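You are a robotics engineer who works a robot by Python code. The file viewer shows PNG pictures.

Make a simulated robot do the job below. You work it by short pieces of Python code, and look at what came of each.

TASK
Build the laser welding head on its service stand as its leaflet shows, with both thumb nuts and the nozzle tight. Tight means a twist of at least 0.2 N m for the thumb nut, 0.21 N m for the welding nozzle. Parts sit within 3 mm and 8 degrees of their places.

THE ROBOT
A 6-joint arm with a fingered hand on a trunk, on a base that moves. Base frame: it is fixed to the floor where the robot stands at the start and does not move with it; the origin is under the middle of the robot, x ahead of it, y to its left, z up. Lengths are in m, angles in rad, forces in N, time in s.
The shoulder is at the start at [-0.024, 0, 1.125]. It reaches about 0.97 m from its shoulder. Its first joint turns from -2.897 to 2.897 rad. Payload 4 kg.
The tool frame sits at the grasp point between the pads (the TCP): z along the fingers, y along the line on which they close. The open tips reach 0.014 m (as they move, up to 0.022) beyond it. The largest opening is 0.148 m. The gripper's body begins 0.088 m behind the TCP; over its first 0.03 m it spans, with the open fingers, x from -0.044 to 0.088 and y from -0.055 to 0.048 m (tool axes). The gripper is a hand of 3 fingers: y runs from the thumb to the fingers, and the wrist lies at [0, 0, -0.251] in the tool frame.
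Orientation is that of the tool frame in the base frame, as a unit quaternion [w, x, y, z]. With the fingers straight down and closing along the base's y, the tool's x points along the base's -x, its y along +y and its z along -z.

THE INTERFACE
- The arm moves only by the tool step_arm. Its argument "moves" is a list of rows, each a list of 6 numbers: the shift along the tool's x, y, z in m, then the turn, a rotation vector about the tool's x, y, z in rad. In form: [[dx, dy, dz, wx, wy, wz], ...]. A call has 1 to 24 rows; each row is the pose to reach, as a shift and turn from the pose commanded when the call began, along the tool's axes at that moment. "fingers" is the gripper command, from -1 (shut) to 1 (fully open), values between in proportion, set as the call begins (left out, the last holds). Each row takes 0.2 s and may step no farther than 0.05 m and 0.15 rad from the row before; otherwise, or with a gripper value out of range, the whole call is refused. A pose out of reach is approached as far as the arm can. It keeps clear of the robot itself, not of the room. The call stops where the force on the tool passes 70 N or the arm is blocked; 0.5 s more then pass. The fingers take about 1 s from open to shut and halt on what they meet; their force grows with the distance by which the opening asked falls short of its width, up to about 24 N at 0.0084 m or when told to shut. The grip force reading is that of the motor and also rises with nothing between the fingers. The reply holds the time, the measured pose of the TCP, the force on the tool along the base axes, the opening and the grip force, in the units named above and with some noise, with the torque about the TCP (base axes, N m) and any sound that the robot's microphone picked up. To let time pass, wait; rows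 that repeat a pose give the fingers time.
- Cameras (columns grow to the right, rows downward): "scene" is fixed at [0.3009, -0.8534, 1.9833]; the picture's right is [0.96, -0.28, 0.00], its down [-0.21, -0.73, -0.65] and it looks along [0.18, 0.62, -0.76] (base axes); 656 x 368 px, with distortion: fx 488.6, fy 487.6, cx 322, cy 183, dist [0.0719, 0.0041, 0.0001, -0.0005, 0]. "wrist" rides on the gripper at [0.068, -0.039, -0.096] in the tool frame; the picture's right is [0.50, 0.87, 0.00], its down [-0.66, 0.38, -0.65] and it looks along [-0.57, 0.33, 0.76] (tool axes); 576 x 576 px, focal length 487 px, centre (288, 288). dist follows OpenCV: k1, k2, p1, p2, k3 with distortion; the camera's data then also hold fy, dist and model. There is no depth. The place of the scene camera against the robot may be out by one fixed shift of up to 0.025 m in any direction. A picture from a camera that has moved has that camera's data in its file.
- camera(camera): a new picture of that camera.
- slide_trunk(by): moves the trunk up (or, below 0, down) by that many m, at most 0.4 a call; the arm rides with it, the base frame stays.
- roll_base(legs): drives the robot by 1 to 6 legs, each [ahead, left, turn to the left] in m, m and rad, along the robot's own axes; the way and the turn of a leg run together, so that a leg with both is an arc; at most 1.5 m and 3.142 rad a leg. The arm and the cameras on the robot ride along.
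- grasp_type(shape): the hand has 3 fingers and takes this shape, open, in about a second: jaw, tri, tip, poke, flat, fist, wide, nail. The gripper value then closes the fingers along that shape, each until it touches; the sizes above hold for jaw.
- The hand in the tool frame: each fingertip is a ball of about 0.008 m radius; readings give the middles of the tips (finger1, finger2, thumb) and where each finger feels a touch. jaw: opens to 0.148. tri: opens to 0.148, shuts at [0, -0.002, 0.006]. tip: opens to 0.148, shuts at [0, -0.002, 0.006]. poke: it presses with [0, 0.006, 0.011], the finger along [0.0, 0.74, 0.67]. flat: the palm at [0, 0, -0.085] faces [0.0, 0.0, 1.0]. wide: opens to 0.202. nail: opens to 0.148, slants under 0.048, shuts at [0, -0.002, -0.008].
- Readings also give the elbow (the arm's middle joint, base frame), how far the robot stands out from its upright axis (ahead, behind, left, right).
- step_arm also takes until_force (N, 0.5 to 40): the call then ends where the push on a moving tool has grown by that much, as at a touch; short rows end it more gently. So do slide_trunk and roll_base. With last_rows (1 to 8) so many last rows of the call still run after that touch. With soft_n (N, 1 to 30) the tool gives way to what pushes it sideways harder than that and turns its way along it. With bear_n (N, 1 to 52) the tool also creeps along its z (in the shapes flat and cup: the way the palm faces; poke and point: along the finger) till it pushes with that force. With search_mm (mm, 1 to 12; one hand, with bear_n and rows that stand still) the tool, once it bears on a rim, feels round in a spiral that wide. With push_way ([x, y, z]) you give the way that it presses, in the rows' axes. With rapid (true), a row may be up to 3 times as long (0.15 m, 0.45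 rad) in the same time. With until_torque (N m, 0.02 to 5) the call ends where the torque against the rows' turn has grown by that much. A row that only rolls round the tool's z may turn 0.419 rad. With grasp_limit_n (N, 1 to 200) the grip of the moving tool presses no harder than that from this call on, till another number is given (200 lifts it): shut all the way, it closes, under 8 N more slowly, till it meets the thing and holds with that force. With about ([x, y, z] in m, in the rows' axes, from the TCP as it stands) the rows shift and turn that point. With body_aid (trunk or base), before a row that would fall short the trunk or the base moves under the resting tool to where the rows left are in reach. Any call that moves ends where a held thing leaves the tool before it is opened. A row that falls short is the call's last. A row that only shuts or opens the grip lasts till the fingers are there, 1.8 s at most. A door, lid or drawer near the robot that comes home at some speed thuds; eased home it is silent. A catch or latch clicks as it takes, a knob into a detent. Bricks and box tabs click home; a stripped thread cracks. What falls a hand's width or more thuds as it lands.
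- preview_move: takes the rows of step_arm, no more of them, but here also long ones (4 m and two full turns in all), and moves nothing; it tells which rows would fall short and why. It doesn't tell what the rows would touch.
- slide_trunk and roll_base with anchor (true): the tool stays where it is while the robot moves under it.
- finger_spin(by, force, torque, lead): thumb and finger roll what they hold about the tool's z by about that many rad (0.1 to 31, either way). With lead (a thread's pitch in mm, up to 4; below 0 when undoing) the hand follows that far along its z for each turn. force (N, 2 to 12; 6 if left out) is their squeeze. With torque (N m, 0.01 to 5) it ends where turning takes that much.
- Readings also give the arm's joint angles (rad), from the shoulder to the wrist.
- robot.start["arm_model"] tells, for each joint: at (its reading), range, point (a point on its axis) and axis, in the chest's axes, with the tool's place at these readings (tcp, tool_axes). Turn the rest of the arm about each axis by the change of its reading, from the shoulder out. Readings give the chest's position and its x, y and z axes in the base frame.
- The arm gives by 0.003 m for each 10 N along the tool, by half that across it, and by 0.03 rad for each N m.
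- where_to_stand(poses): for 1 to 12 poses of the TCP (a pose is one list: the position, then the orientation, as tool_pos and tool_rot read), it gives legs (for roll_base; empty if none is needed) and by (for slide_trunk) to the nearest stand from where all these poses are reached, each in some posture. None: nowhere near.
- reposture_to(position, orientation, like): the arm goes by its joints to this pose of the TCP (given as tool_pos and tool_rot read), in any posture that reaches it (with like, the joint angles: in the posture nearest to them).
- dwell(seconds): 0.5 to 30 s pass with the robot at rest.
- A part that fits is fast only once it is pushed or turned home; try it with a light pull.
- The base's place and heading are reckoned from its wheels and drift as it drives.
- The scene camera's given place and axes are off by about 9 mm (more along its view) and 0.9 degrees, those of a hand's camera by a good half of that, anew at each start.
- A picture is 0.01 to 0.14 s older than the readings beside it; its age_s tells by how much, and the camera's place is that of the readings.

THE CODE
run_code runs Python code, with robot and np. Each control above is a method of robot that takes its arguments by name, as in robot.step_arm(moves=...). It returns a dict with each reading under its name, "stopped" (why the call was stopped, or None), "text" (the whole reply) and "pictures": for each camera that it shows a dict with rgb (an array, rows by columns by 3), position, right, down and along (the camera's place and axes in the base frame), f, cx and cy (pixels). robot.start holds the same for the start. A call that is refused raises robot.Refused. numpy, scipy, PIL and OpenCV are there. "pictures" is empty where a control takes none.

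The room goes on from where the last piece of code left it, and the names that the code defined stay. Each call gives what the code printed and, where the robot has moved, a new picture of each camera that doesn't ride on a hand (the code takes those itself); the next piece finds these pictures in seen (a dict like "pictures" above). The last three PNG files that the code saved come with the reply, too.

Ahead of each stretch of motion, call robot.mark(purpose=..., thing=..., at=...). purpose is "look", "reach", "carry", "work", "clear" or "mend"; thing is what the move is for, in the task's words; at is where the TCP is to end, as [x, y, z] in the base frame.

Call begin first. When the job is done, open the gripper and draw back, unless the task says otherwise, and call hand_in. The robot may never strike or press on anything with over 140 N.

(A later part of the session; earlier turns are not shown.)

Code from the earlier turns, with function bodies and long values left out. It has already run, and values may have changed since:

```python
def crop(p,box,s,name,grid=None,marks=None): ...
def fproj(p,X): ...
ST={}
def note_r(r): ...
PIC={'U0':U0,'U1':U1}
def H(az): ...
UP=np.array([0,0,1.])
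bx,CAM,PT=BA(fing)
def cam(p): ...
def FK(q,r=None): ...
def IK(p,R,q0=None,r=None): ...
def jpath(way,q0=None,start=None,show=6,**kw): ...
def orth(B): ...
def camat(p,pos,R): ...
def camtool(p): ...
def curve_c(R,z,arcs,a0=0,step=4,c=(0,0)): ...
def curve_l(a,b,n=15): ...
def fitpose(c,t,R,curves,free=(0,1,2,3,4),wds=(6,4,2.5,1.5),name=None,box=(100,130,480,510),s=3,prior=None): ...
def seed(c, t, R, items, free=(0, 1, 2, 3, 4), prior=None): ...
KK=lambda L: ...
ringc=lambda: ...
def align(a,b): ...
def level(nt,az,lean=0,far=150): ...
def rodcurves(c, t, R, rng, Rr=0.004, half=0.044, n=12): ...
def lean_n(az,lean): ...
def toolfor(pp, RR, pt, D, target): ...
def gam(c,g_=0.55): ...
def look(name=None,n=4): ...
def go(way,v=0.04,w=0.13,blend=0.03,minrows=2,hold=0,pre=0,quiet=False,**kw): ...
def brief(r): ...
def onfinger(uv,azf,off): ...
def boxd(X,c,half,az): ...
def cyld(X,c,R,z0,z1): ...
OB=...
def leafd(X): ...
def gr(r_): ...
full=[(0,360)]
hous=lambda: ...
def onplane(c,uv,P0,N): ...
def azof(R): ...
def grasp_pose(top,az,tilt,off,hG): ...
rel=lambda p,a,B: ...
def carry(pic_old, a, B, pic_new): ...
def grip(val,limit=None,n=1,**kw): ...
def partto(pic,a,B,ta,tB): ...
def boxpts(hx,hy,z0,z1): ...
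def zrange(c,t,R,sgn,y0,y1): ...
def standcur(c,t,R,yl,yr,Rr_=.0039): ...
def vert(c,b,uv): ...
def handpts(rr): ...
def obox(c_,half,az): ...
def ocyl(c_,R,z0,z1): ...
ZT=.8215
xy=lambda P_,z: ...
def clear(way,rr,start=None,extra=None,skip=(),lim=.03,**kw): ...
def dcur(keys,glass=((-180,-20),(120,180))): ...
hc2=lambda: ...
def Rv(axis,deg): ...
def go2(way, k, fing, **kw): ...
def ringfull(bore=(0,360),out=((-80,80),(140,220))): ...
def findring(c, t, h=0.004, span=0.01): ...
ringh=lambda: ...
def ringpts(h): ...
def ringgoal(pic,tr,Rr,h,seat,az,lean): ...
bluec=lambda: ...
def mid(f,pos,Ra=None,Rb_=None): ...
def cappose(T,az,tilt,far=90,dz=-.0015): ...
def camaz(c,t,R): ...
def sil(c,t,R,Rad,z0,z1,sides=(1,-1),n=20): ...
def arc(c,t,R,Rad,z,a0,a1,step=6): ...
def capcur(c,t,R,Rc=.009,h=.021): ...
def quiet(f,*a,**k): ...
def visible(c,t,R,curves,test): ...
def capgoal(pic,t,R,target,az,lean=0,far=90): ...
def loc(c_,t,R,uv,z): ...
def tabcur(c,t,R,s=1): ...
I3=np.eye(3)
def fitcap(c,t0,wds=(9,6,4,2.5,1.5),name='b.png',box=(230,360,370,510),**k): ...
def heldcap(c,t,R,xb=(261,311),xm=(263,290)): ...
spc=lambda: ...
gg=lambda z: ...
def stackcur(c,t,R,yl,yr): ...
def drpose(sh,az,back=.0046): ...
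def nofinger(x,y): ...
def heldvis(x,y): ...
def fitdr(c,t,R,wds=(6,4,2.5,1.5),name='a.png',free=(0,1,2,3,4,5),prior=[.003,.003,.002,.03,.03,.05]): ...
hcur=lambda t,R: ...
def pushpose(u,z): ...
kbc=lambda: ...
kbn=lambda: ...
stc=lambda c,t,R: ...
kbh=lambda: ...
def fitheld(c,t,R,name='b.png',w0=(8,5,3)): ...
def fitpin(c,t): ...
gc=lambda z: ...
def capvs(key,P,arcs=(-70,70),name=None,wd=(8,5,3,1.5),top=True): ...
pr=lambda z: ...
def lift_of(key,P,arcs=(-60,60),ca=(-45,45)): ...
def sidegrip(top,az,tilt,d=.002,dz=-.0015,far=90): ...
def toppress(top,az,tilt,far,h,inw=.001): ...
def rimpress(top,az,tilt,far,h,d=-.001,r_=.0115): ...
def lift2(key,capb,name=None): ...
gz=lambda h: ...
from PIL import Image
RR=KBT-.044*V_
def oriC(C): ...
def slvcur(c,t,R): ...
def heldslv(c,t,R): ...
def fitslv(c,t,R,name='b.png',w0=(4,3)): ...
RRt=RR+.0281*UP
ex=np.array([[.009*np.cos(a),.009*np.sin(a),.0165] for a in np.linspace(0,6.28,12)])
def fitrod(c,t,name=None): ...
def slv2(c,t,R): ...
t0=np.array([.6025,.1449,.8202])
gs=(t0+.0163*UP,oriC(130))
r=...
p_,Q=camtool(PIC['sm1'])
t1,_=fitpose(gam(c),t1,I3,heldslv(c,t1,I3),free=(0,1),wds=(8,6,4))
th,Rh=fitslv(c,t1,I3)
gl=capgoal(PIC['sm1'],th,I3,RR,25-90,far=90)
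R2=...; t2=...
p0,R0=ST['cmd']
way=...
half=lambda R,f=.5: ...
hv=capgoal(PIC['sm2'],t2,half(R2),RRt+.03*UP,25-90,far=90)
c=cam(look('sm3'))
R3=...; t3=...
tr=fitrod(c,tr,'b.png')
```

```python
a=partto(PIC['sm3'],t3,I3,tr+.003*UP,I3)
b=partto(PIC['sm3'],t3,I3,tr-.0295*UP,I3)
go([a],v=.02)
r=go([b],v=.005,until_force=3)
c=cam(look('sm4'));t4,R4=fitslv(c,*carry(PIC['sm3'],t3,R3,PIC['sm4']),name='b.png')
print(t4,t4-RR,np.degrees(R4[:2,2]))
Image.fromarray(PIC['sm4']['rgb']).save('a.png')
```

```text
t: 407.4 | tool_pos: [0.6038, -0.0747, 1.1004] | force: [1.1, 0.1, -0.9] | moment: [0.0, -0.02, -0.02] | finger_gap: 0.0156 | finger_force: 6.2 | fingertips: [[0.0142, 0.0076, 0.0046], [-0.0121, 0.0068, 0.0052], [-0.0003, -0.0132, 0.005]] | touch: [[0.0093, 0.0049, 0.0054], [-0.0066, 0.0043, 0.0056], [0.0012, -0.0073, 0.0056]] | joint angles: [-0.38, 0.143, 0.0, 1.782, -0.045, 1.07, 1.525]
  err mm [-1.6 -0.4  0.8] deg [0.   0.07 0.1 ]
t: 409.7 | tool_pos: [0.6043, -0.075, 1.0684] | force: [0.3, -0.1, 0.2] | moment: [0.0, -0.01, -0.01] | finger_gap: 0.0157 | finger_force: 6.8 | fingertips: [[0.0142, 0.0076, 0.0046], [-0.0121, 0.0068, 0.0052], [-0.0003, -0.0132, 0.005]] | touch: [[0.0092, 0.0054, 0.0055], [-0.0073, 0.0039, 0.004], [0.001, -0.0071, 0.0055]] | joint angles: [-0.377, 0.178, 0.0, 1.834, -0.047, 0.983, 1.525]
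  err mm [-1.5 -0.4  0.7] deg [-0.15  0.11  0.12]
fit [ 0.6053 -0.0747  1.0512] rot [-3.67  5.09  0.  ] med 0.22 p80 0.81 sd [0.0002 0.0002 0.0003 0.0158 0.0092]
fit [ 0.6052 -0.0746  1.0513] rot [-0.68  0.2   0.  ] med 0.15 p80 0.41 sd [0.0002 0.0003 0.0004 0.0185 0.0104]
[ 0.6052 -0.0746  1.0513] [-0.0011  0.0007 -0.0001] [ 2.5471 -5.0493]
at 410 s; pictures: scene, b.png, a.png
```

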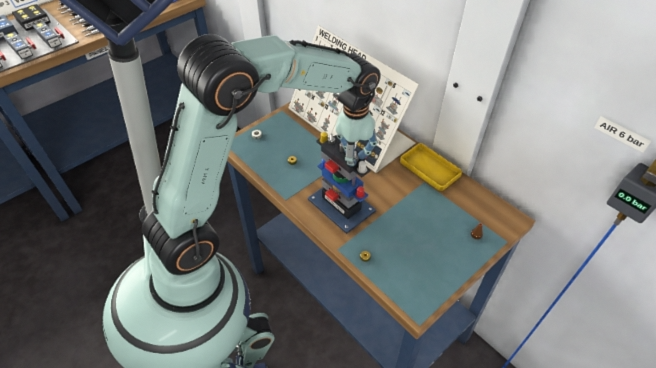

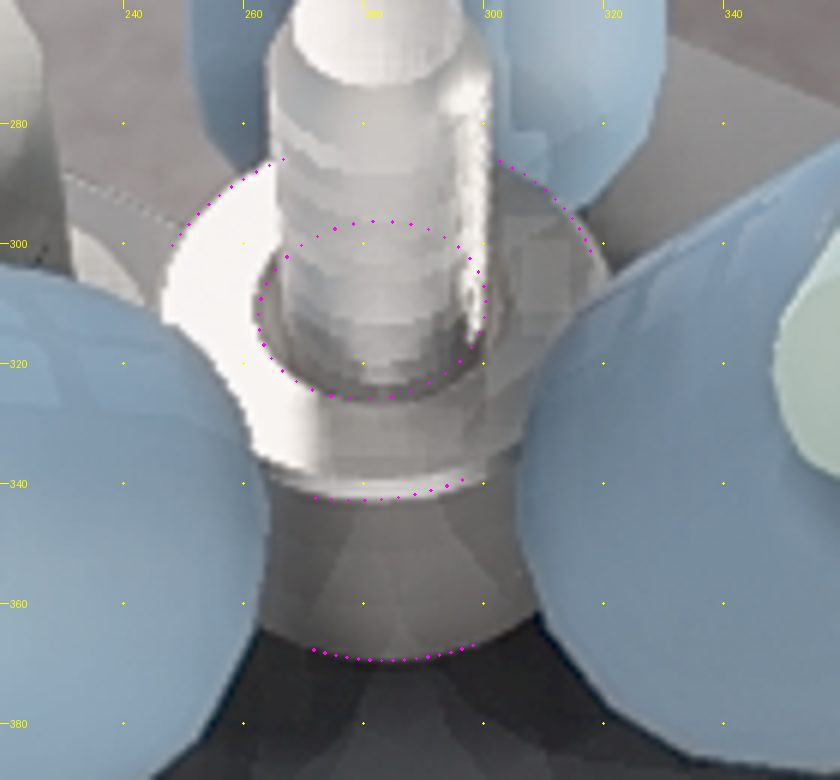

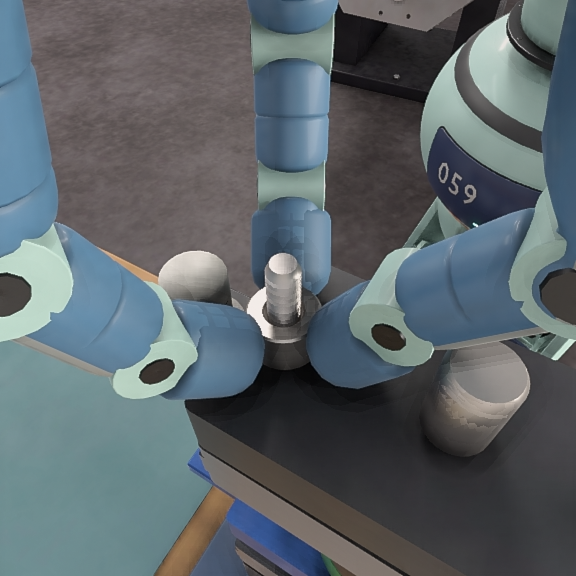

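```python
OB['slR']=ocyl(RR,.009,RR[2],RR[2]+.012)
p0,R0=ST['cmd']
up=(p0+.04*UP,R0)
clear([],.082,start=up,lim=.08)
for C in np.arange(25,235,15):
    g=(RR+(.012+.0163)*UP,oriC(C))
    print('R',C,end=' ');clear([],.0215,start=g,skip=('rodL','rodR','kbS','slR'),lim=.012)
for C in np.arange(25,235,30):
    g=(xy(PT['nut2'],ZT+.0163),oriC(C))
    print('nut2',C,end=' ');clear([],.028,start=g,skip=('nut2',),lim=.06)
```

```text
clear {'rodL': (15, 'th0', 0.0), 'rodR': (71, 'f10', 0.0), 'h2': (65, 'th0', 0.0), 'h2C': (64, 'th0', 0.0), 'dr2S': (76, 'th0', 0.0), 'kbS': (43, 'th0', 0.0), 'kbT': (57, 'th0', 0.0), 'studS': (34, 'th0', 0.0), 'ycapS': (39, 'th0', 0.0), 'wcapS': (66, 'f20', 0.0), 'slL': (31, 'th0', 0.0), 'slR': (73, 'f20', 0.0)}
R 25 clear {'studS': (4, 'th0', 0.0), 'wcapS': (11, 'f20', 0.0)}
R 40 clear {'studS': (5, 'th0', 0.0), 'wcapS': (8, 'f20', 0.0)}
R 55 clear {'studS': (8, 'th0', 0.0), 'wcapS': (6, 'f20', 0.0)}
R 70 clear {'wcapS': (6, 'f20', 0.0)}
R 85 clear {'wcapS': (6, 'f20', 0.0)}
R 100 clear {'wcapS': (6, 'f20', 0.0)}
R 115 clear {'studS': (7, 'f10', 0.0), 'wcapS': (6, 'f20', 0.0)}
R 130 clear {'studS': (2, 'f10', 0.0), 'wcapS': (8, 'f20', 0.0)}
R 145 clear {'studS': (2, 'f10', 0.0), 'wcapS': (11, 'th0', 0.0)}
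R 160 clear {'studS': (3, 'f10', 0.0), 'wcapS': (8, 'th0', 0.0)}
R 175 clear {'studS': (7, 'f10', 0.0), 'wcapS': (6, 'th0', 0.0)}
R 190 clear {'wcapS': (6, 'th0', 0.0)}
R 205 clear {'wcapS': (6, 'th0', 0.0)}
R 220 clear {'wcapS': (6, 'th0', 0.0)}
nut2 25 clear {'blueT': (30, 'cam', 0.0), 'rcapS': (36, 'cam', 0.0), 'kbT': (58, 'wrist', 0.0)}
nut2 55 clear {'rodR': (47, 'cam', 0.0), 'h1': (39, 'cam', 0.0), 'blueS': (30, 'cam', 0.0), 'blueT': (8, 'cam', 0.0), 'rcapS': (20, 'cam', 0.0), 'h2': (60, 'cam', 0.0), 'kbT': (58, 'wrist', 0.0)}
nut2 85 clear {'h1': (52, 'cam', 0.0), 'blueS': (44, 'cam', 0.0), 'blueT': (46, 'cam', 0.0), 'rcapS': (54, 'cam', 0.0), 'kbT': (58, 'wrist', 0.0)}
nut2 115 clear {'blueT': (47, 'palm', 0.0), 'rcapS': (57, 'palm', 0.0), 'kbT': (58, 'wrist', 0.0)}
nut2 145 clear {'blueT': (49, 'palm', 0.0), 'kbT': (58, 'wrist', 0.0)}
nut2 175 clear {'blueT': (59, 'palm', 0.0), 'kbT': (58, 'wrist', 0.0)}
nut2 205 clear {'blueT': (44, 'palm', 0.0), 'rcapS': (56, 'palm', 0.0), 'kbT': (58, 'wrist', 0.0)}
at 410 s; pictures: none, as the robot has not moved
```

```python
p0,R0=ST['cmd']
up=(p0+.046*UP,R0)
robot.mark(purpose='clear',thing='steel sleeve',at=up[0].tolist())
go([(p0+.001*UP,R0)],v=.001,pre=2,hold=1,fingers=gr(.018),grasp_limit_n=200)
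go([up],v=.025)
look('sm5');crop(PIC['sm5'],(200,330,380,490),5,'c.png',grid=20)
gs=(xy(PT['nut2'],ZT+.0163),oriC(115));hv=(gs[0]+.045*UP,gs[1])
robot.mark(purpose='reach',thing='thumb nut',at=gs[0].tolist())
r=robot.grasp_type(shape='tip');note_r(r);brief(r)
look('sm6')
p0,R0=ST['cmd']
way=[mid(.35,[.60,-.19,1.11],R0,gs[1]),mid(.9,[.592,-.227,1.0],R0,gs[1]),hv]
jpath(way);clear(way,.028,lim=.05);clear(way[:1],.06,lim=.05)
Image.fromarray(PIC['sm6']['rgb']).save('a.png')
```

```text
t: 411.2 | tool_pos: [0.6056, -0.0737, 1.0694] | force: [0.2, -0.9, 0.3] | moment: [-0.01, -0.02, 0.01] | finger_gap: 0.019 | finger_force: 0.1 | fingertips: [[0.0161, 0.0089, 0.0057], [-0.014, 0.0075, 0.0048], [-0.0002, -0.0149, 0.0052]] | joint angles: [-0.377, 0.176, 0.0, 1.833, -0.047, 0.986, 1.525]
  err mm [ 0.8 -0.5 -0.3] deg [ 0.13 -0.1  -0.06]
t: 412.0 | tool_pos: [0.6059, -0.0739, 1.1135] | force: [0.3, -0.2, 0.2] | moment: [0.01, 0.02, 0.02] | finger_gap: 0.0207 | finger_force: 0.1 | fingertips: [[0.0147, 0.0076, 0.0061], [-0.0151, 0.0083, 0.0047], [0.0003, -0.0165, 0.0054]] | joint angles: [-0.382, 0.131, 0.0, 1.758, -0.044, 1.105, 1.525]
  err mm [ 0.8 -0.4 -0.4] deg [ 0.17 -0.15 -0.03]
t: 412.9 | tool_pos: [0.6061, -0.074, 1.1131] | force: [-0.5, 0.2, -0.6] | moment: [-0.01, -0.02, -0.05] | finger_gap: 0.1384 | finger_force: 0.1 | fingertips: [[0.0701, 0.0396, 0.0062], [-0.07, 0.0404, 0.006], [0.0, -0.0817, 0.0067]] | joint angles: [-0.382, 0.133, 0.0, 1.758, -0.044, 1.105, 1.525]
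rows 16 bad 0 min|j5| 0.48 max step [0.06 0.08 0.   0.03 0.01 0.1  0.19] end [-0.02  0.42  0.    2.1  -0.01  0.48 -0.41]
clear {'rodR': (21, 'th0', 1.75), 'nut2': (36, 'th0', 16.0), 'blueT': (47, 'f11', 15.25), 'kbS': (47, 'th0', 2.5), 'kbT': (45, 'f11', 11.75), 'studS': (25, 'th0', 0.0), 'wcapS': (39, 'f10', 2.25), 'slR': (36, 'th0', 1.75)}
clear {'rodL': (28, 'th0', 0.0), 'rodR': (35, 'th0', 2.5), 'kbS': (47, 'th0', 2.5), 'studS': (24, 'th0', 1.25), 'slL': (40, 'th0', 0.0), 'slR': (44, 'th0', 2.5)}
at 413 s; pictures: scene, c.png, a.png
```

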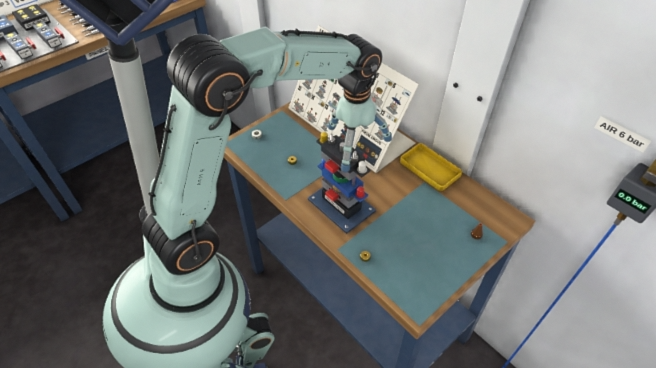

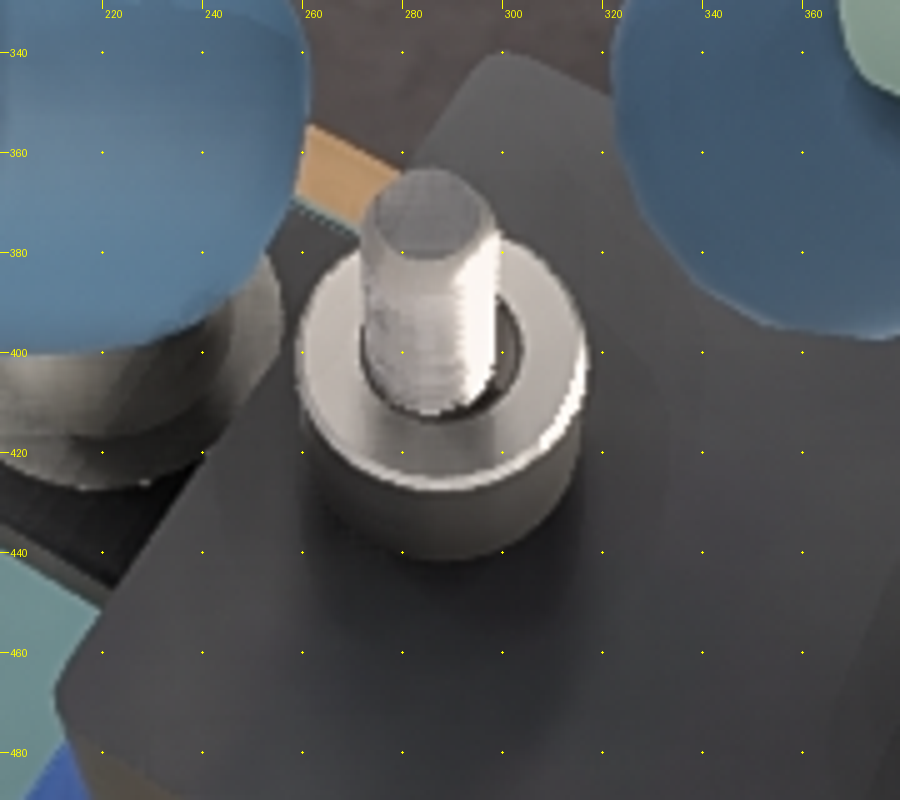

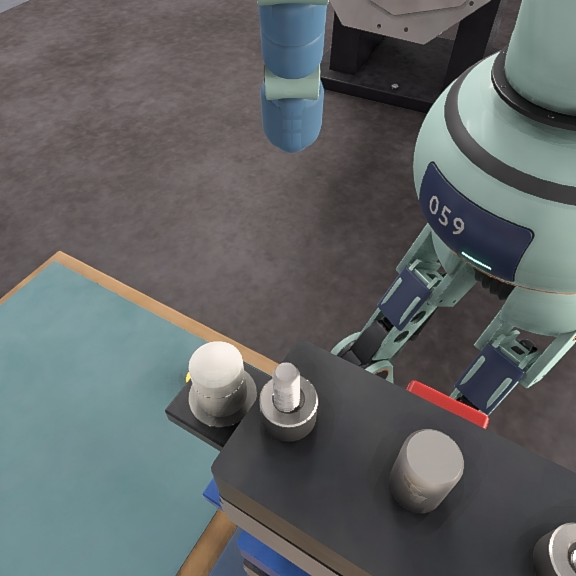

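```python
go(way,v=.04,fingers=gr(.028))
c=cam(look('n0'))
Image.fromarray(PIC['n0']['rgb']).save('a.png')
uv=fproj(c,xy(PT['nut2'],ZT+.007))[0];print(uv)
crop(PIC['n0'],(int(uv[0])-65,int(uv[1])-65,int(uv[0])+65,int(uv[1])+65),7,'b.png',grid=20)
```

```text
t: 416.6 | tool_pos: [0.5914, -0.227, 0.8832] | force: [1.0, 0.2, 0.3] | moment: [0.0, 0.02, -0.04] | finger_gap: 0.0397 | finger_force: 0.0 | fingertips: [[0.0242, 0.0146, 0.0059], [-0.024, 0.0147, 0.0058], [-0.0008, -0.0278, 0.0058]] | joint angles: [-0.024, 0.424, 0.0, 2.107, -0.005, 0.48, -0.408]
  err mm [-1.   0.1 -0. ] deg [ 0.19  0.18 -0.06]
[289.052  408.4716]
at 417 s; pictures: scene, a.png, b.png
```

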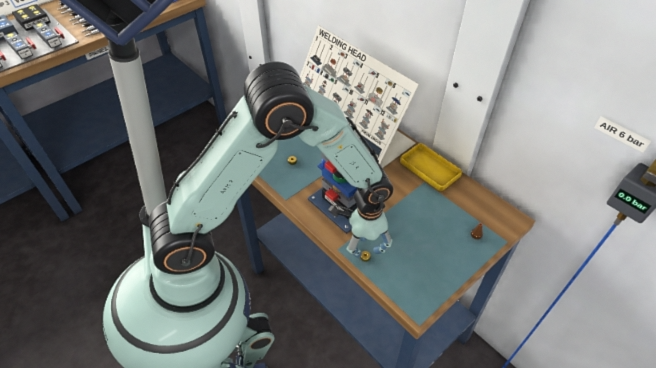

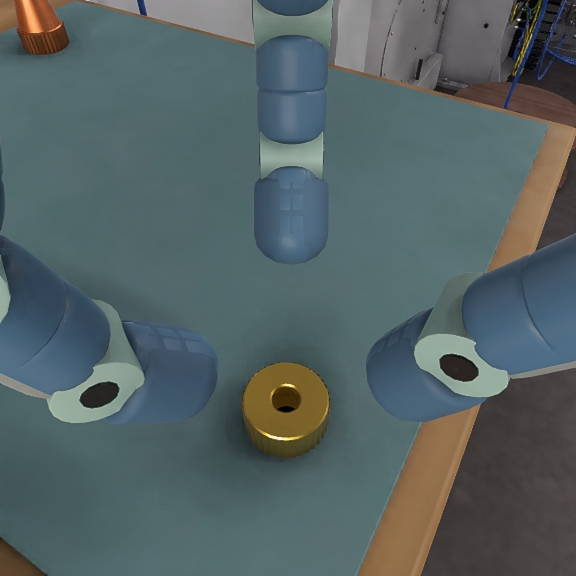

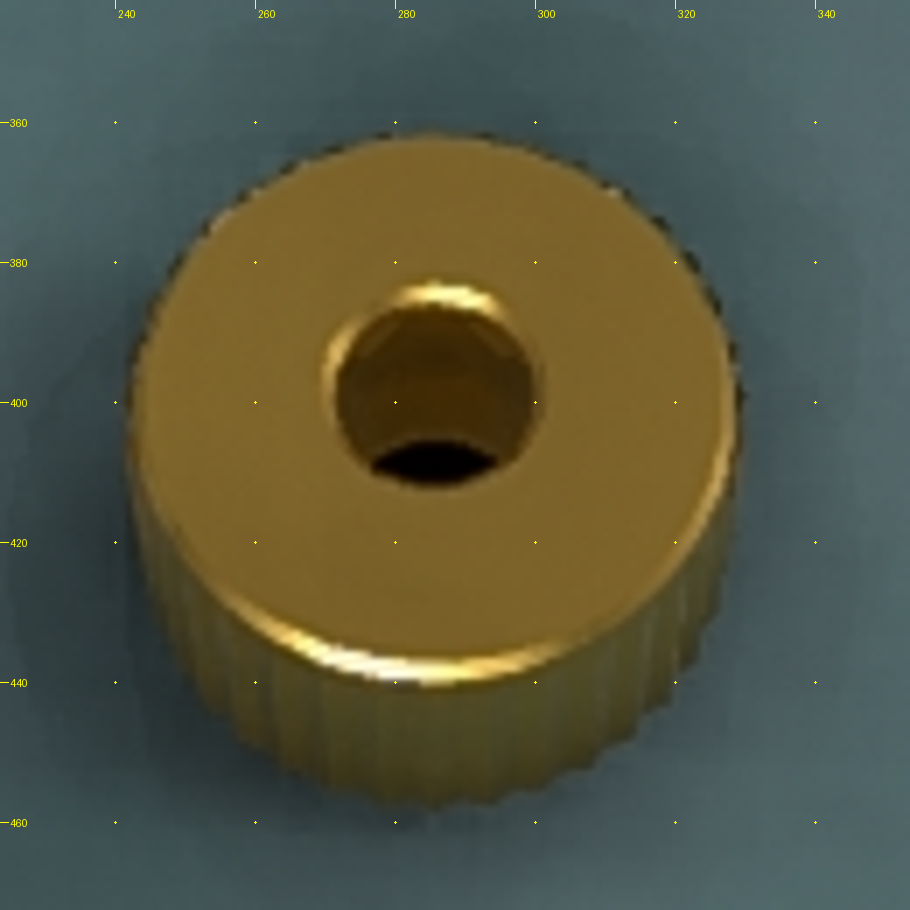

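```python
NR,NH,NB=.013,.014,.0044
def nutcur(c,t,R): return arc(c,t,R,NR-.0001,NH-.0004,85,275,4)+arc(c,t,R,NR,NH-.0007,-85,85,4)+[curve_c(NB,NH-.0003,full,step=10)]+arc(c,t,R,NR+.0002,.0008,-70,70,4)
t0=xy(PT['nut2'],ZT)
t0,_=fitpose(gam(c),t0,I3,nutcur(c,t0,I3),free=(0,1),wds=(8,5,3,2))
t0,_=fitpose(gam(c),t0,I3,nutcur(c,t0,I3),free=(0,1,2),wds=(2,1.5),name='b.png',box=(225,345,345,470),s=7)
for k in range(4): fitpose(gam(c),t0,I3,[nutcur(c,t0,I3)[k]],free=(2,),wds=(2,1.5))
```

```text
fit [ 0.5927 -0.2264  0.8215] rot [0. 0. 0.] med 0.24 p80 0.39 sd [0. 0.]
fit [ 0.5929 -0.2266  0.8208] rot [0. 0. 0.] med 0.18 p80 0.31 sd [0.0001 0.0001 0.0002]
fit [ 0.5929 -0.2266  0.8208] rot [0. 0. 0.] med 0.13 p80 0.36 sd [0.0001]
fit [ 0.5929 -0.2266  0.8209] rot [0. 0. 0.] med 0.09 p80 0.19 sd [0.0001]
fit [ 0.5929 -0.2266  0.8206] rot [0. 0. 0.] med 0.16 p80 0.42 sd [0.0001]
fit [ 0.5929 -0.2266  0.8206] rot [0. 0. 0.] med 0.24 p80 0.45 sd [0.0002]
at 417 s; pictures: b.png
```

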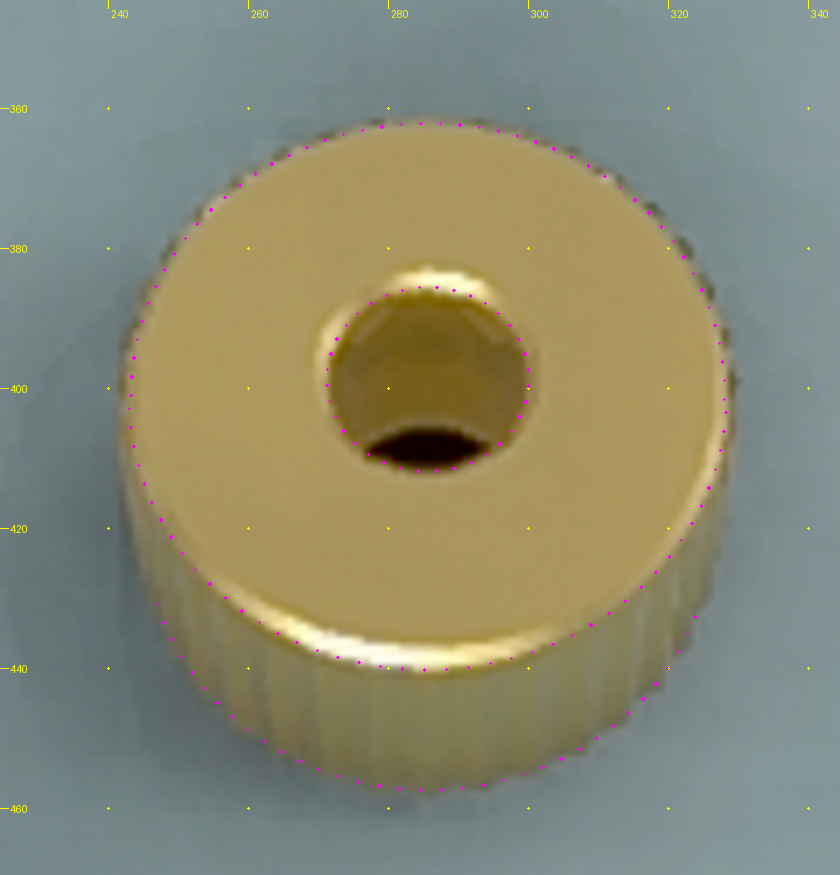

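```python
gs=(t0+.0166*UP,oriC(115))
go([(gs[0]+.006*UP,gs[1])],v=.025,quiet=True)
r=go([gs],v=.004,until_force=2.5)
r=grip(-1,limit=8)
if r['finger_force']<5: r=grip(-1,limit=8)
c=cam(look('n1'))
def heldnut(c,t,R):
    x0=fproj(c,t+R@[0,0,.003])[0][0]
    return visible(c,t,R,arc(c,t,R,NR+.0002,.0008,-80,80,2),lambda x,y:abs(x-x0)<24)+visible(c,t,R,arc(c,t,R,NR-.0001,NH-.0004,90,270,3),lambda x,y:y<303)+visible(c,t,R,arc(c,t,R,NR,NH-.0007,-60,60,3),lambda x,y:abs(x-x0)<26)+[curve_c(NB,NH-.0003,full,step=10)]
def fitnut(c,t,R,name='b.png',w0=(4,3),bore=True):
    f=(lambda t,R:heldnut(c,t,R)) if bore else (lambda t,R:heldnut(c,t,R)[:-1])
    t,R=fitpose(gam(c),t,R,f(t,R),free=(0,1,2,3,4),wds=w0,prior=[.003,.003,.0004,.02,.02,.05])
    return fitpose(gam(c),t,R,f(t,R),free=(0,1,2,3,4),wds=(2,1.5),name=name,box=(210,240,370,400),s=5,prior=[.003,.003,.001,.05,.05,.05])
p_,Q=camtool(PIC['n1'])
t1=p_+Q@np.array([0,.0005,.0166])
t1,_=fitpose(gam(c),t1,I3,heldnut(c,t1,I3),free=(0,1),wds=(8,6,4))
th,Rh=fitnut(c,t1,I3)
print(rel(PIC['n1'],th,Rh)[0],np.degrees(Rh[:2,2]))
```

```text
err mm [-0.7  0.9 -0.4] deg [ 0.2   0.15 -0.23]
t: 418.4 | tool_pos: [0.5928, -0.2264, 0.8382] | force: [0.4, 0.6, 0.3] | moment: [-0.02, -0.01, 0.0] | finger_gap: 0.0397 | finger_force: 0.0 | fingertips: [[0.0242, 0.0146, 0.0059], [-0.024, 0.0147, 0.0058], [-0.0008, -0.0278, 0.0058]] | joint angles: [-0.026, 0.536, 0.0, 2.098, -0.007, 0.377, -0.403]
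  err mm [-0.7  0.4  0.1] deg [ 0.08  0.06 -0.14]
t: 419.6 | tool_pos: [0.5928, -0.2264, 0.8379] | force: [0.5, -0.6, -0.5] | mean force: [0.06, -0.13, 0.26] | moment: [-0.04, -0.02, -0.02] | finger_gap: 0.0236 | finger_force: 8.4 | fingertips: [[0.0179, 0.0102, 0.0051], [-0.0158, 0.0091, 0.0054], [-0.0001, -0.018, 0.0056]] | touch: [[0.0125, 0.0058, 0.0047], [-0.0108, 0.0072, 0.0054], [0.0002, -0.014, 0.005]] | joint angles: [-0.026, 0.536, 0.0, 2.096, -0.007, 0.375, -0.403]
fit [ 0.5934 -0.2258  0.8213] rot [0. 0. 0.] med 0.31 p80 0.54 sd [0. 0.]
fit [ 0.5929 -0.2254  0.8221] rot [0.37 0.03 0.  ] med 0.17 p80 0.4 sd [0.0002 0.0001 0.0002 0.0059 0.0058]
fit [ 0.5929 -0.2254  0.8221] rot [-0.02  0.08  0.  ] med 0.16 p80 0.4 sd [0.0002 0.0001 0.0002 0.0067 0.0067]
[0.0004 0.0006 0.0157] [ 0.1094 -0.3531]
at 420 s; pictures: scene, b.png
```

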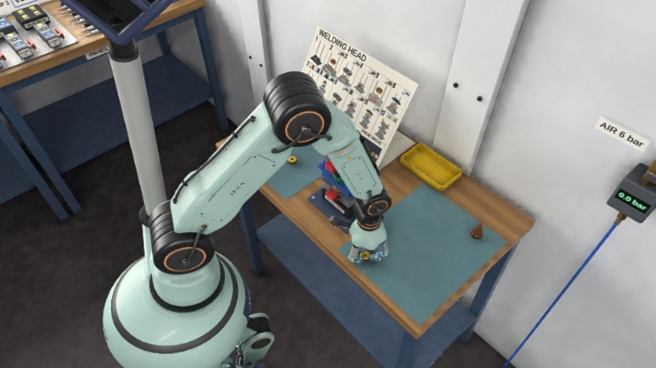

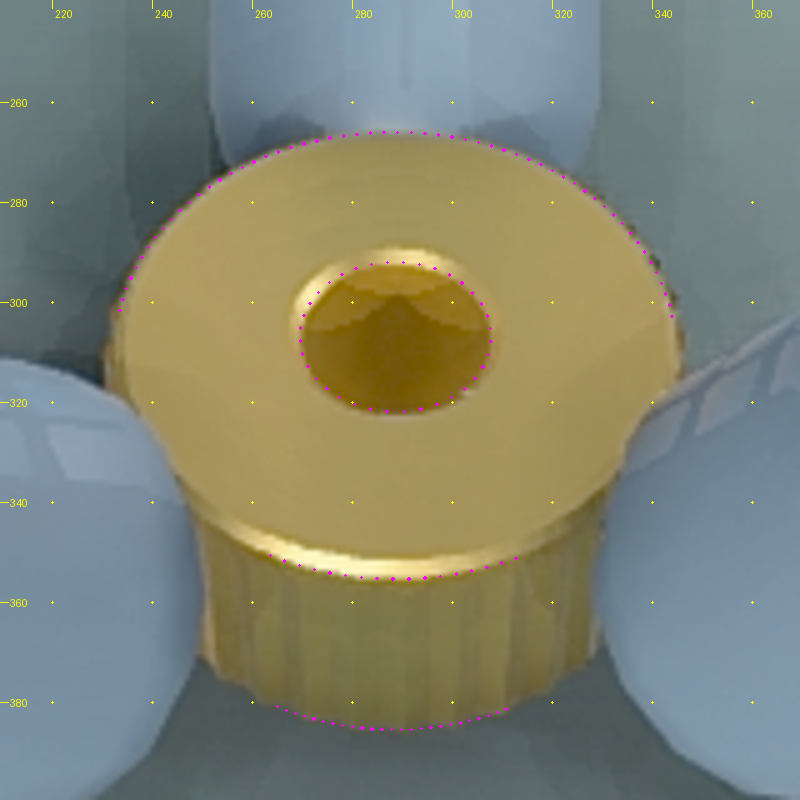

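```python
OB.pop('nut2',None)
hv=capgoal(PIC['n1'],th,I3,RRt+.038*UP,100-90,far=90)
gl=capgoal(PIC['n1'],th,I3,RRt-.002*UP,100-90,far=90)
p0,R0=ST['cmd']
way=[(p0+.05*UP,R0),mid(.6,[.595,-.19,1.12],R0,hv[1]),hv]
exn=np.array([[.013*np.cos(a),.013*np.sin(a),.016] for a in np.linspace(0,6.28,12)])
jpath(way);clear(way,.0185,extra=exn,lim=.05)
robot.mark(purpose='carry',thing='thumb nut',at=gl[0].tolist())
go(way,v=.04)
c=cam(look('n2'))
t2,R2=fitnut(c,*carry(PIC['n1'],th,Rh,PIC['n2']),name='c.png')
print(rel(PIC['n2'],t2,R2)[0],np.degrees(R2[:2,2]))
tr,_=fitpose(c,RRt,I3,arc(c,RRt,I3,.003,0,115,245,10)+sil(c,RRt,I3,.004,-.010,-.002),free=(0,1),wds=(6,4))
tr=fitrod(c,tr,'b.png');print(tr-RRt)
Image.fromarray(PIC['n2']['rgb']).save('a.png')
```

```text
rows 12 bad 0 min|j5| 0.38 max step [0.09 0.08 0.   0.06 0.01 0.11 0.13] end [-0.38  0.13  0.    1.7  -0.05  1.19  0.22]
clear {'rodR': (35, 'part', 10.75), 'blueT': (46, 'palm', 0.25), 'kbT': (32, 'f11', 5.0), 'studS': (48, 'part', 12.0), 'wcapS': (41, 'f11', 5.75)}
t: 422.5 | tool_pos: [0.6047, -0.0737, 1.1316] | force: [0.4, 0.2, 0.6] | moment: [0.02, 0.03, 0.0] | finger_gap: 0.0232 | finger_force: 8.1 | fingertips: [[0.0179, 0.0102, 0.0051], [-0.0158, 0.0091, 0.0054], [-0.0001, -0.018, 0.0056]] | touch: [[0.0122, 0.0069, 0.0043], [-0.0114, 0.0077, 0.0063], [0.0001, -0.0131, 0.0047]] | joint angles: [-0.393, 0.134, 0.0, 1.7, -0.058, 1.187, 0.23]
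  err mm [-0.8  1.9 -1.6] deg [-0.11  0.02  0.16]
fit [ 0.6063 -0.0745  1.1165] rot [0.38 0.15 0.  ] med 0.26 p80 0.57 sd [0.0001 0.0002 0.0002 0.0071 0.0059]
fit [ 0.6063 -0.0745  1.1165] rot [-0.02  0.02  0.  ] med 0.23 p80 0.55 sd [0.0001 0.0002 0.0002 0.0085 0.0068]
[0.     0.0007 0.0159] [ 0.1078 -0.6512]
fit [ 0.6073 -0.0767  1.0795] rot [0. 0. 0.] med 0.15 p80 0.35 sd [0.0001 0.0001]
fit [ 0.6073 -0.0767  1.0795] rot [0. 0. 0.] med 0.14 p80 0.31 sd [0.0001 0.0001]
[ 0.0009 -0.0014  0.    ]
at 422 s; pictures: scene, c.png, b.png, a.png
```

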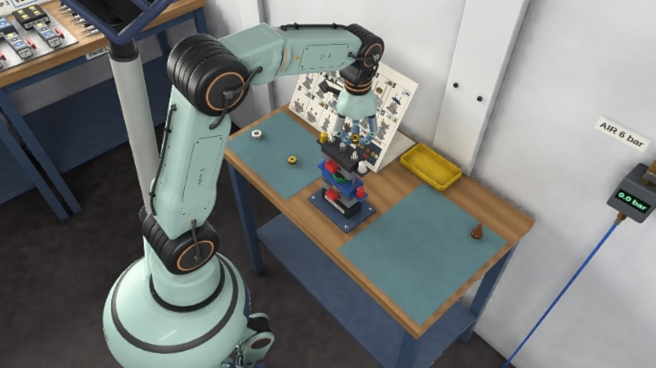

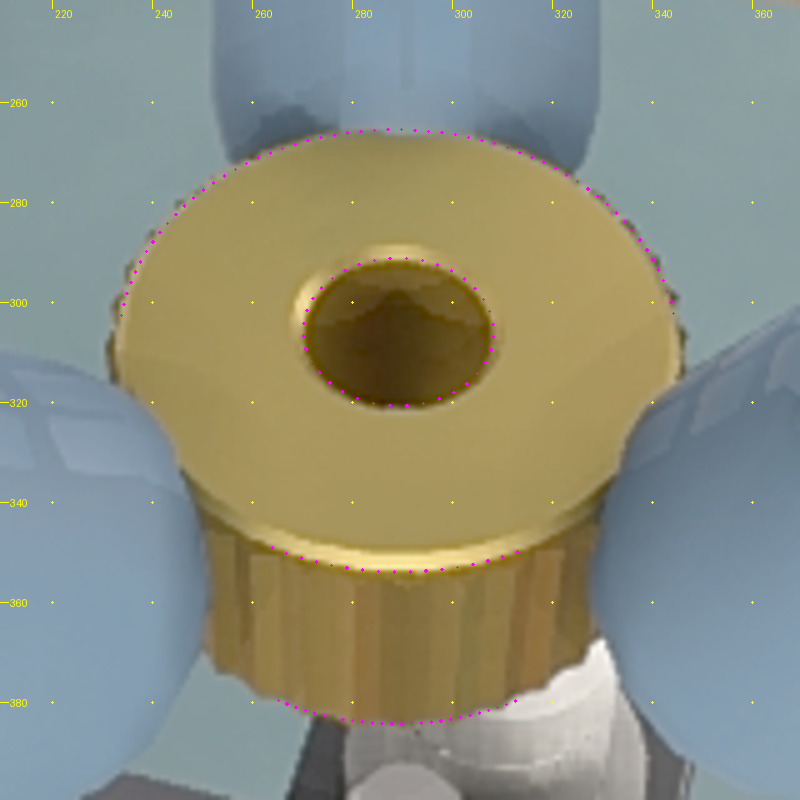

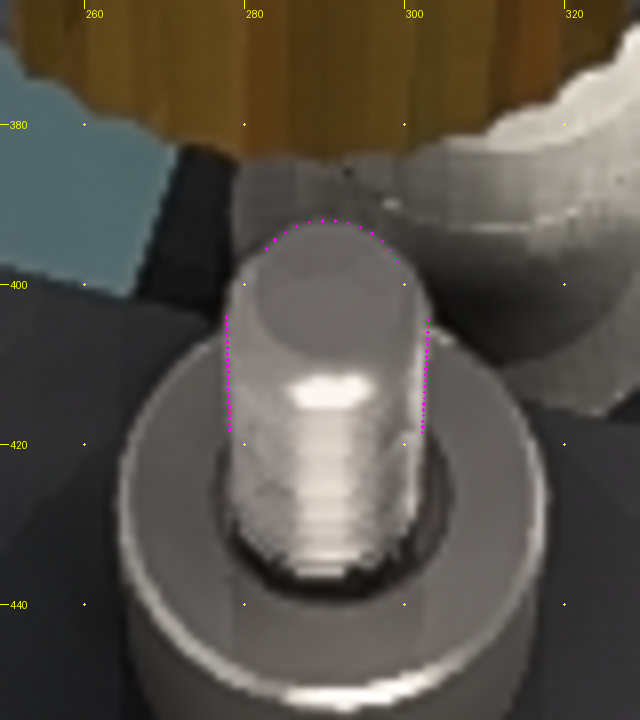

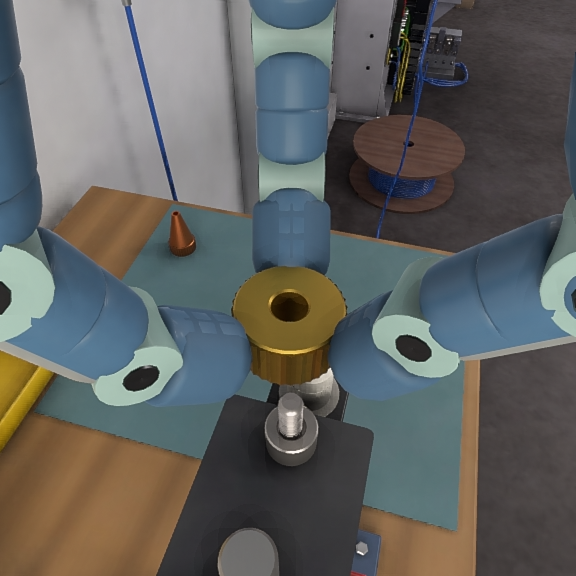

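```python
def rodslv(c,t): return arc(c,t,I3,.003,0,115,245,10)+sil(c,t,I3,.004,-.010,-.002)+arc(c,t,I3,.009,-.0166,-130,130,4)
q,_=fitpose(c,tr,I3,arc(c,tr,I3,.009,-.0166,-130,130,4),free=(0,1,2),wds=(3,2,1.5),name='b.png',box=(250,365,330,465),s=8)
print(q-tr)
q2,_=fitpose(c,tr,I3,rodslv(c,tr),free=(0,1,2),wds=(3,2,1.5),name='c.png',box=(250,365,330,465),s=8);print(q2-tr)
```

```text
fit [ 0.606  -0.0756  1.081 ] rot [0. 0. 0.] med 0.07 p80 0.12 sd [0.0002 0.0002 0.0006]
[-0.0013  0.0012  0.0015]
fit [ 0.6061 -0.0756  1.0807] rot [0. 0. 0.] med 0.15 p80 0.42 sd [0.0002 0.0002 0.0007]
[-0.0012  0.0011  0.0012]
at 422 s; pictures: b.png, c.png
```

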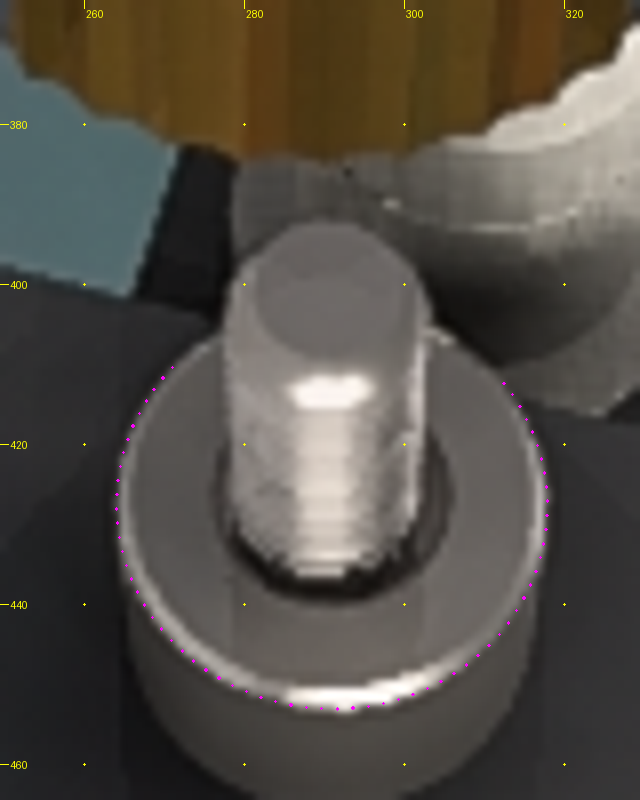

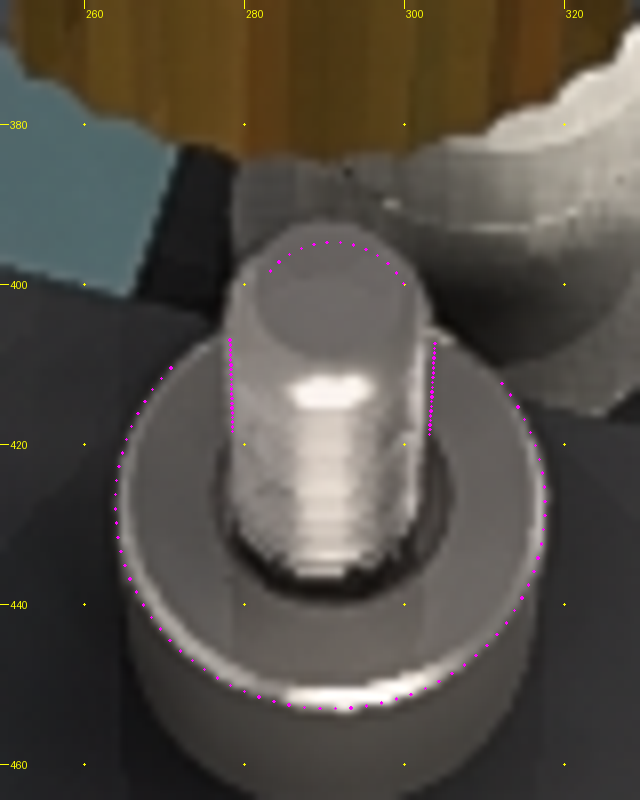

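```python
tr=np.array([.6070,-.0763,1.080])
a=partto(PIC['n2'],t2,half(R2,.7),tr+.003*UP,I3)
go([a],v=.02)
c=cam(look('n3'))
t3,R3=fitnut(c,*carry(PIC['n2'],t2,R2,PIC['n3']),name='c.png')
print(t3,np.degrees(R3[:2,2]))
s0=RR+0
q,_=fitpose(gam(c),s0,I3,arc(c,s0,I3,.009,.0003,-65,65,4)+arc(c,s0,I3,.009,.0114,-60,60,4),free=(0,1),wds=(6,4,2,1.5),name='b.png',box=(220,330,360,440),s=7)
print('sleeve',q,'nut-sleeve',(t3-q)*1000)
```

```text
t: 423.3 | tool_pos: [0.6058, -0.0765, 1.0987] | force: [0.5, 0.5, -0.3] | moment: [-0.03, 0.03, -0.01] | finger_gap: 0.0232 | finger_force: 7.9 | fingertips: [[0.0179, 0.0102, 0.0051], [-0.0158, 0.0091, 0.0054], [-0.0001, -0.018, 0.0056]] | touch: [[0.0115, 0.0068, 0.0051], [-0.0109, 0.0071, 0.0056], [0.0, -0.0137, 0.0046]] | joint angles: [-0.386, 0.162, 0.0, 1.761, -0.065, 1.103, 0.23]
  err mm [-1.2 -0.4 -0.5] deg [-0.04  0.25 -0.03]
fit [ 0.6057 -0.0775  1.083 ] rot [ 0.02 -0.09  0.  ] med 0.28 p80 0.54 sd [0.0001 0.0001 0.0002 0.0072 0.0059]
fit [ 0.6057 -0.0776  1.083 ] rot [-0.14  0.14  0.  ] med 0.25 p80 0.5 sd [0.0002 0.0002 0.0002 0.0089 0.0071]
[ 0.6057 -0.0776  1.083 ] [ 0.3595 -0.0463]
fit [ 0.6062 -0.0761  1.0514] rot [0. 0. 0.] med 0.04 p80 0.11 sd [0. 0.]
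sleeve [ 0.6062 -0.0761  1.0514] nut-sleeve [-0.4899 -1.5539 31.5813]
at 423 s; pictures: scene, c.png, b.png
```

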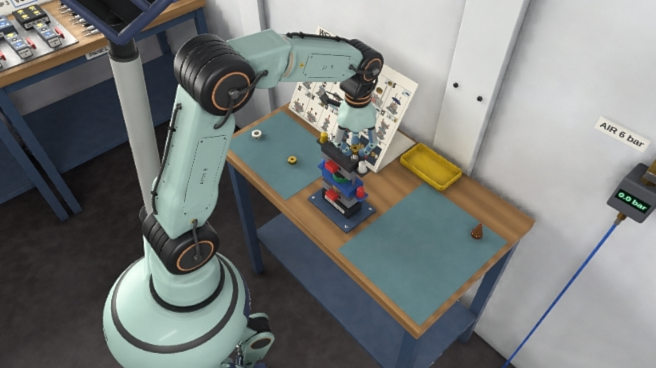

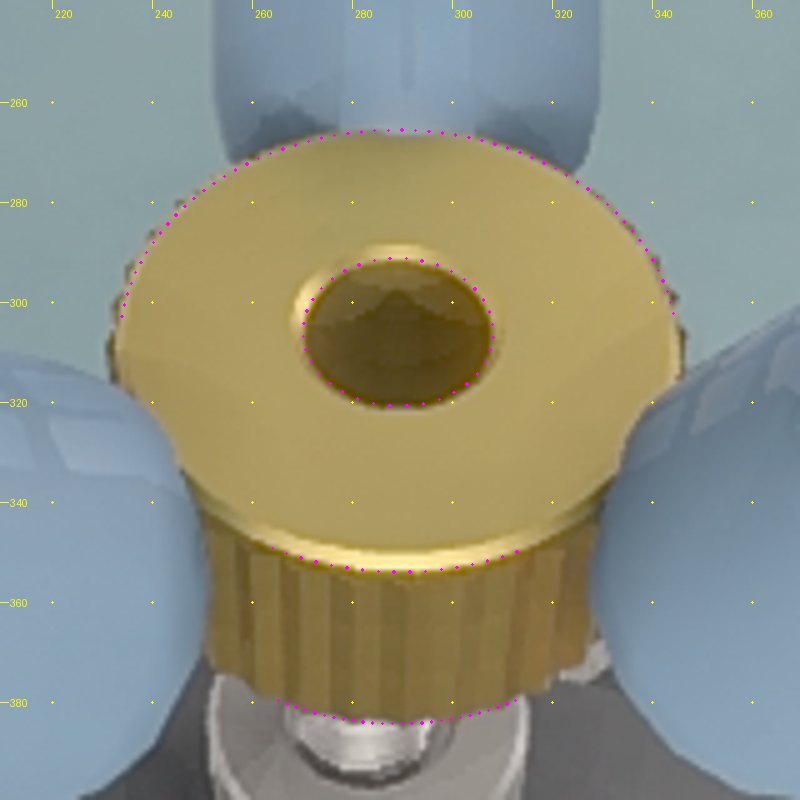

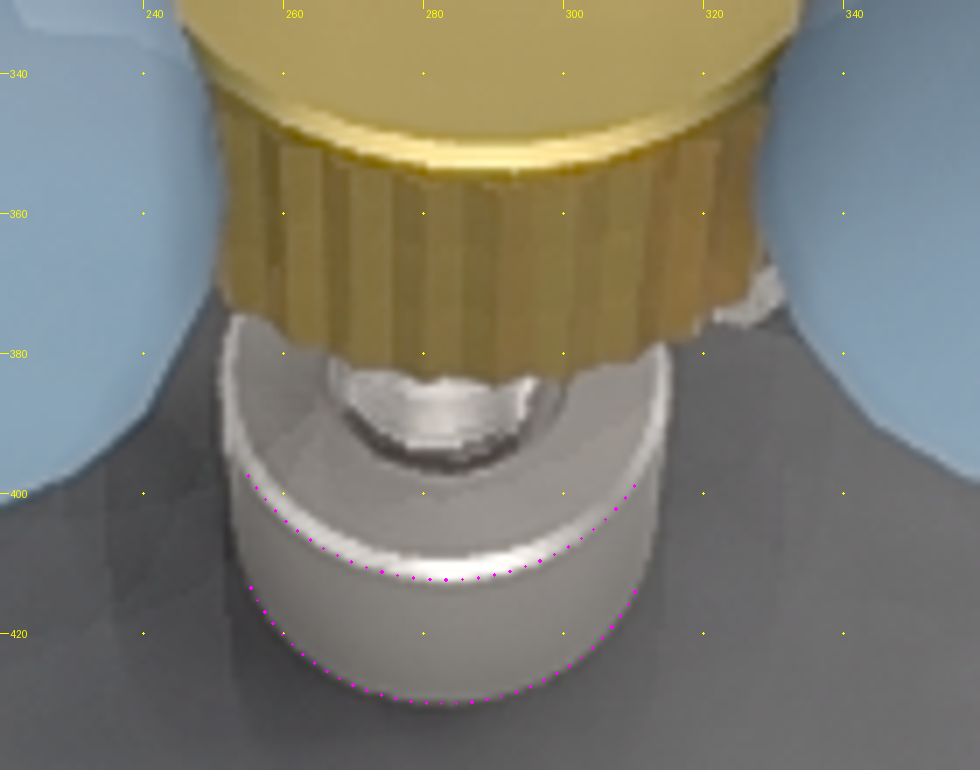

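```python
p0,R0=ST['cmd'];d=np.array([.001,.0013,0])
r=go([(p0+d-.001*UP,R0),(p0+d-.019*UP,R0)],v=.003,blend=.001,until_force=2.5)
c=cam(look('n4'))
t4,R4=fitnut(c,*carry(PIC['n3'],t3,R3,PIC['n4']),name='c.png',bore=False)
print(t4,t4-RR,np.degrees(R4[:2,2]),rel(PIC['n4'],t4,R4)[0])
crop(PIC['n4'],(210,240,370,440),5,'a.png',grid=20)
```

```text
t: 425.5 | tool_pos: [0.6067, -0.0753, 1.0843] | force: [-0.8, -1.2, 0.9] | moment: [0.01, 0.05, 0.01] | finger_gap: 0.0233 | finger_force: 7.0 | fingertips: [[0.0179, 0.0102, 0.0051], [-0.0156, 0.0089, 0.005], [0.001, -0.0181, 0.0056]] | touch: [[0.0115, 0.0063, 0.0053], [-0.0104, 0.0073, 0.0048], [0.0002, -0.013, 0.0048]] | joint angles: [-0.384, 0.182, 0.0, 1.78, -0.066, 1.065, 0.234] | stopped in row 8: the force on the tool changed by as much as was asked; the commanded pose now lies on the row's line, as far along as the tool got
  err mm [0.3 1.  3. ] deg [0.08 0.06 0.02]
fit [ 0.6066 -0.0745  1.0673] rot [0.1  0.25 0.  ] med 0.17 p80 0.39 sd [0.0001 0.0001 0.0002 0.0068 0.0055]
fit [ 0.6066 -0.0745  1.0673] rot [-0.01 -0.    0.  ] med 0.15 p80 0.38 sd [0.0001 0.0001 0.0002 0.0075 0.0062]
[ 0.6066 -0.0745  1.0673] [0.0003 0.0008 0.0159] [ 0.6363 -0.2793] [0.0002 0.0005 0.0154]
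at 425 s; pictures: scene, c.png, a.png
```

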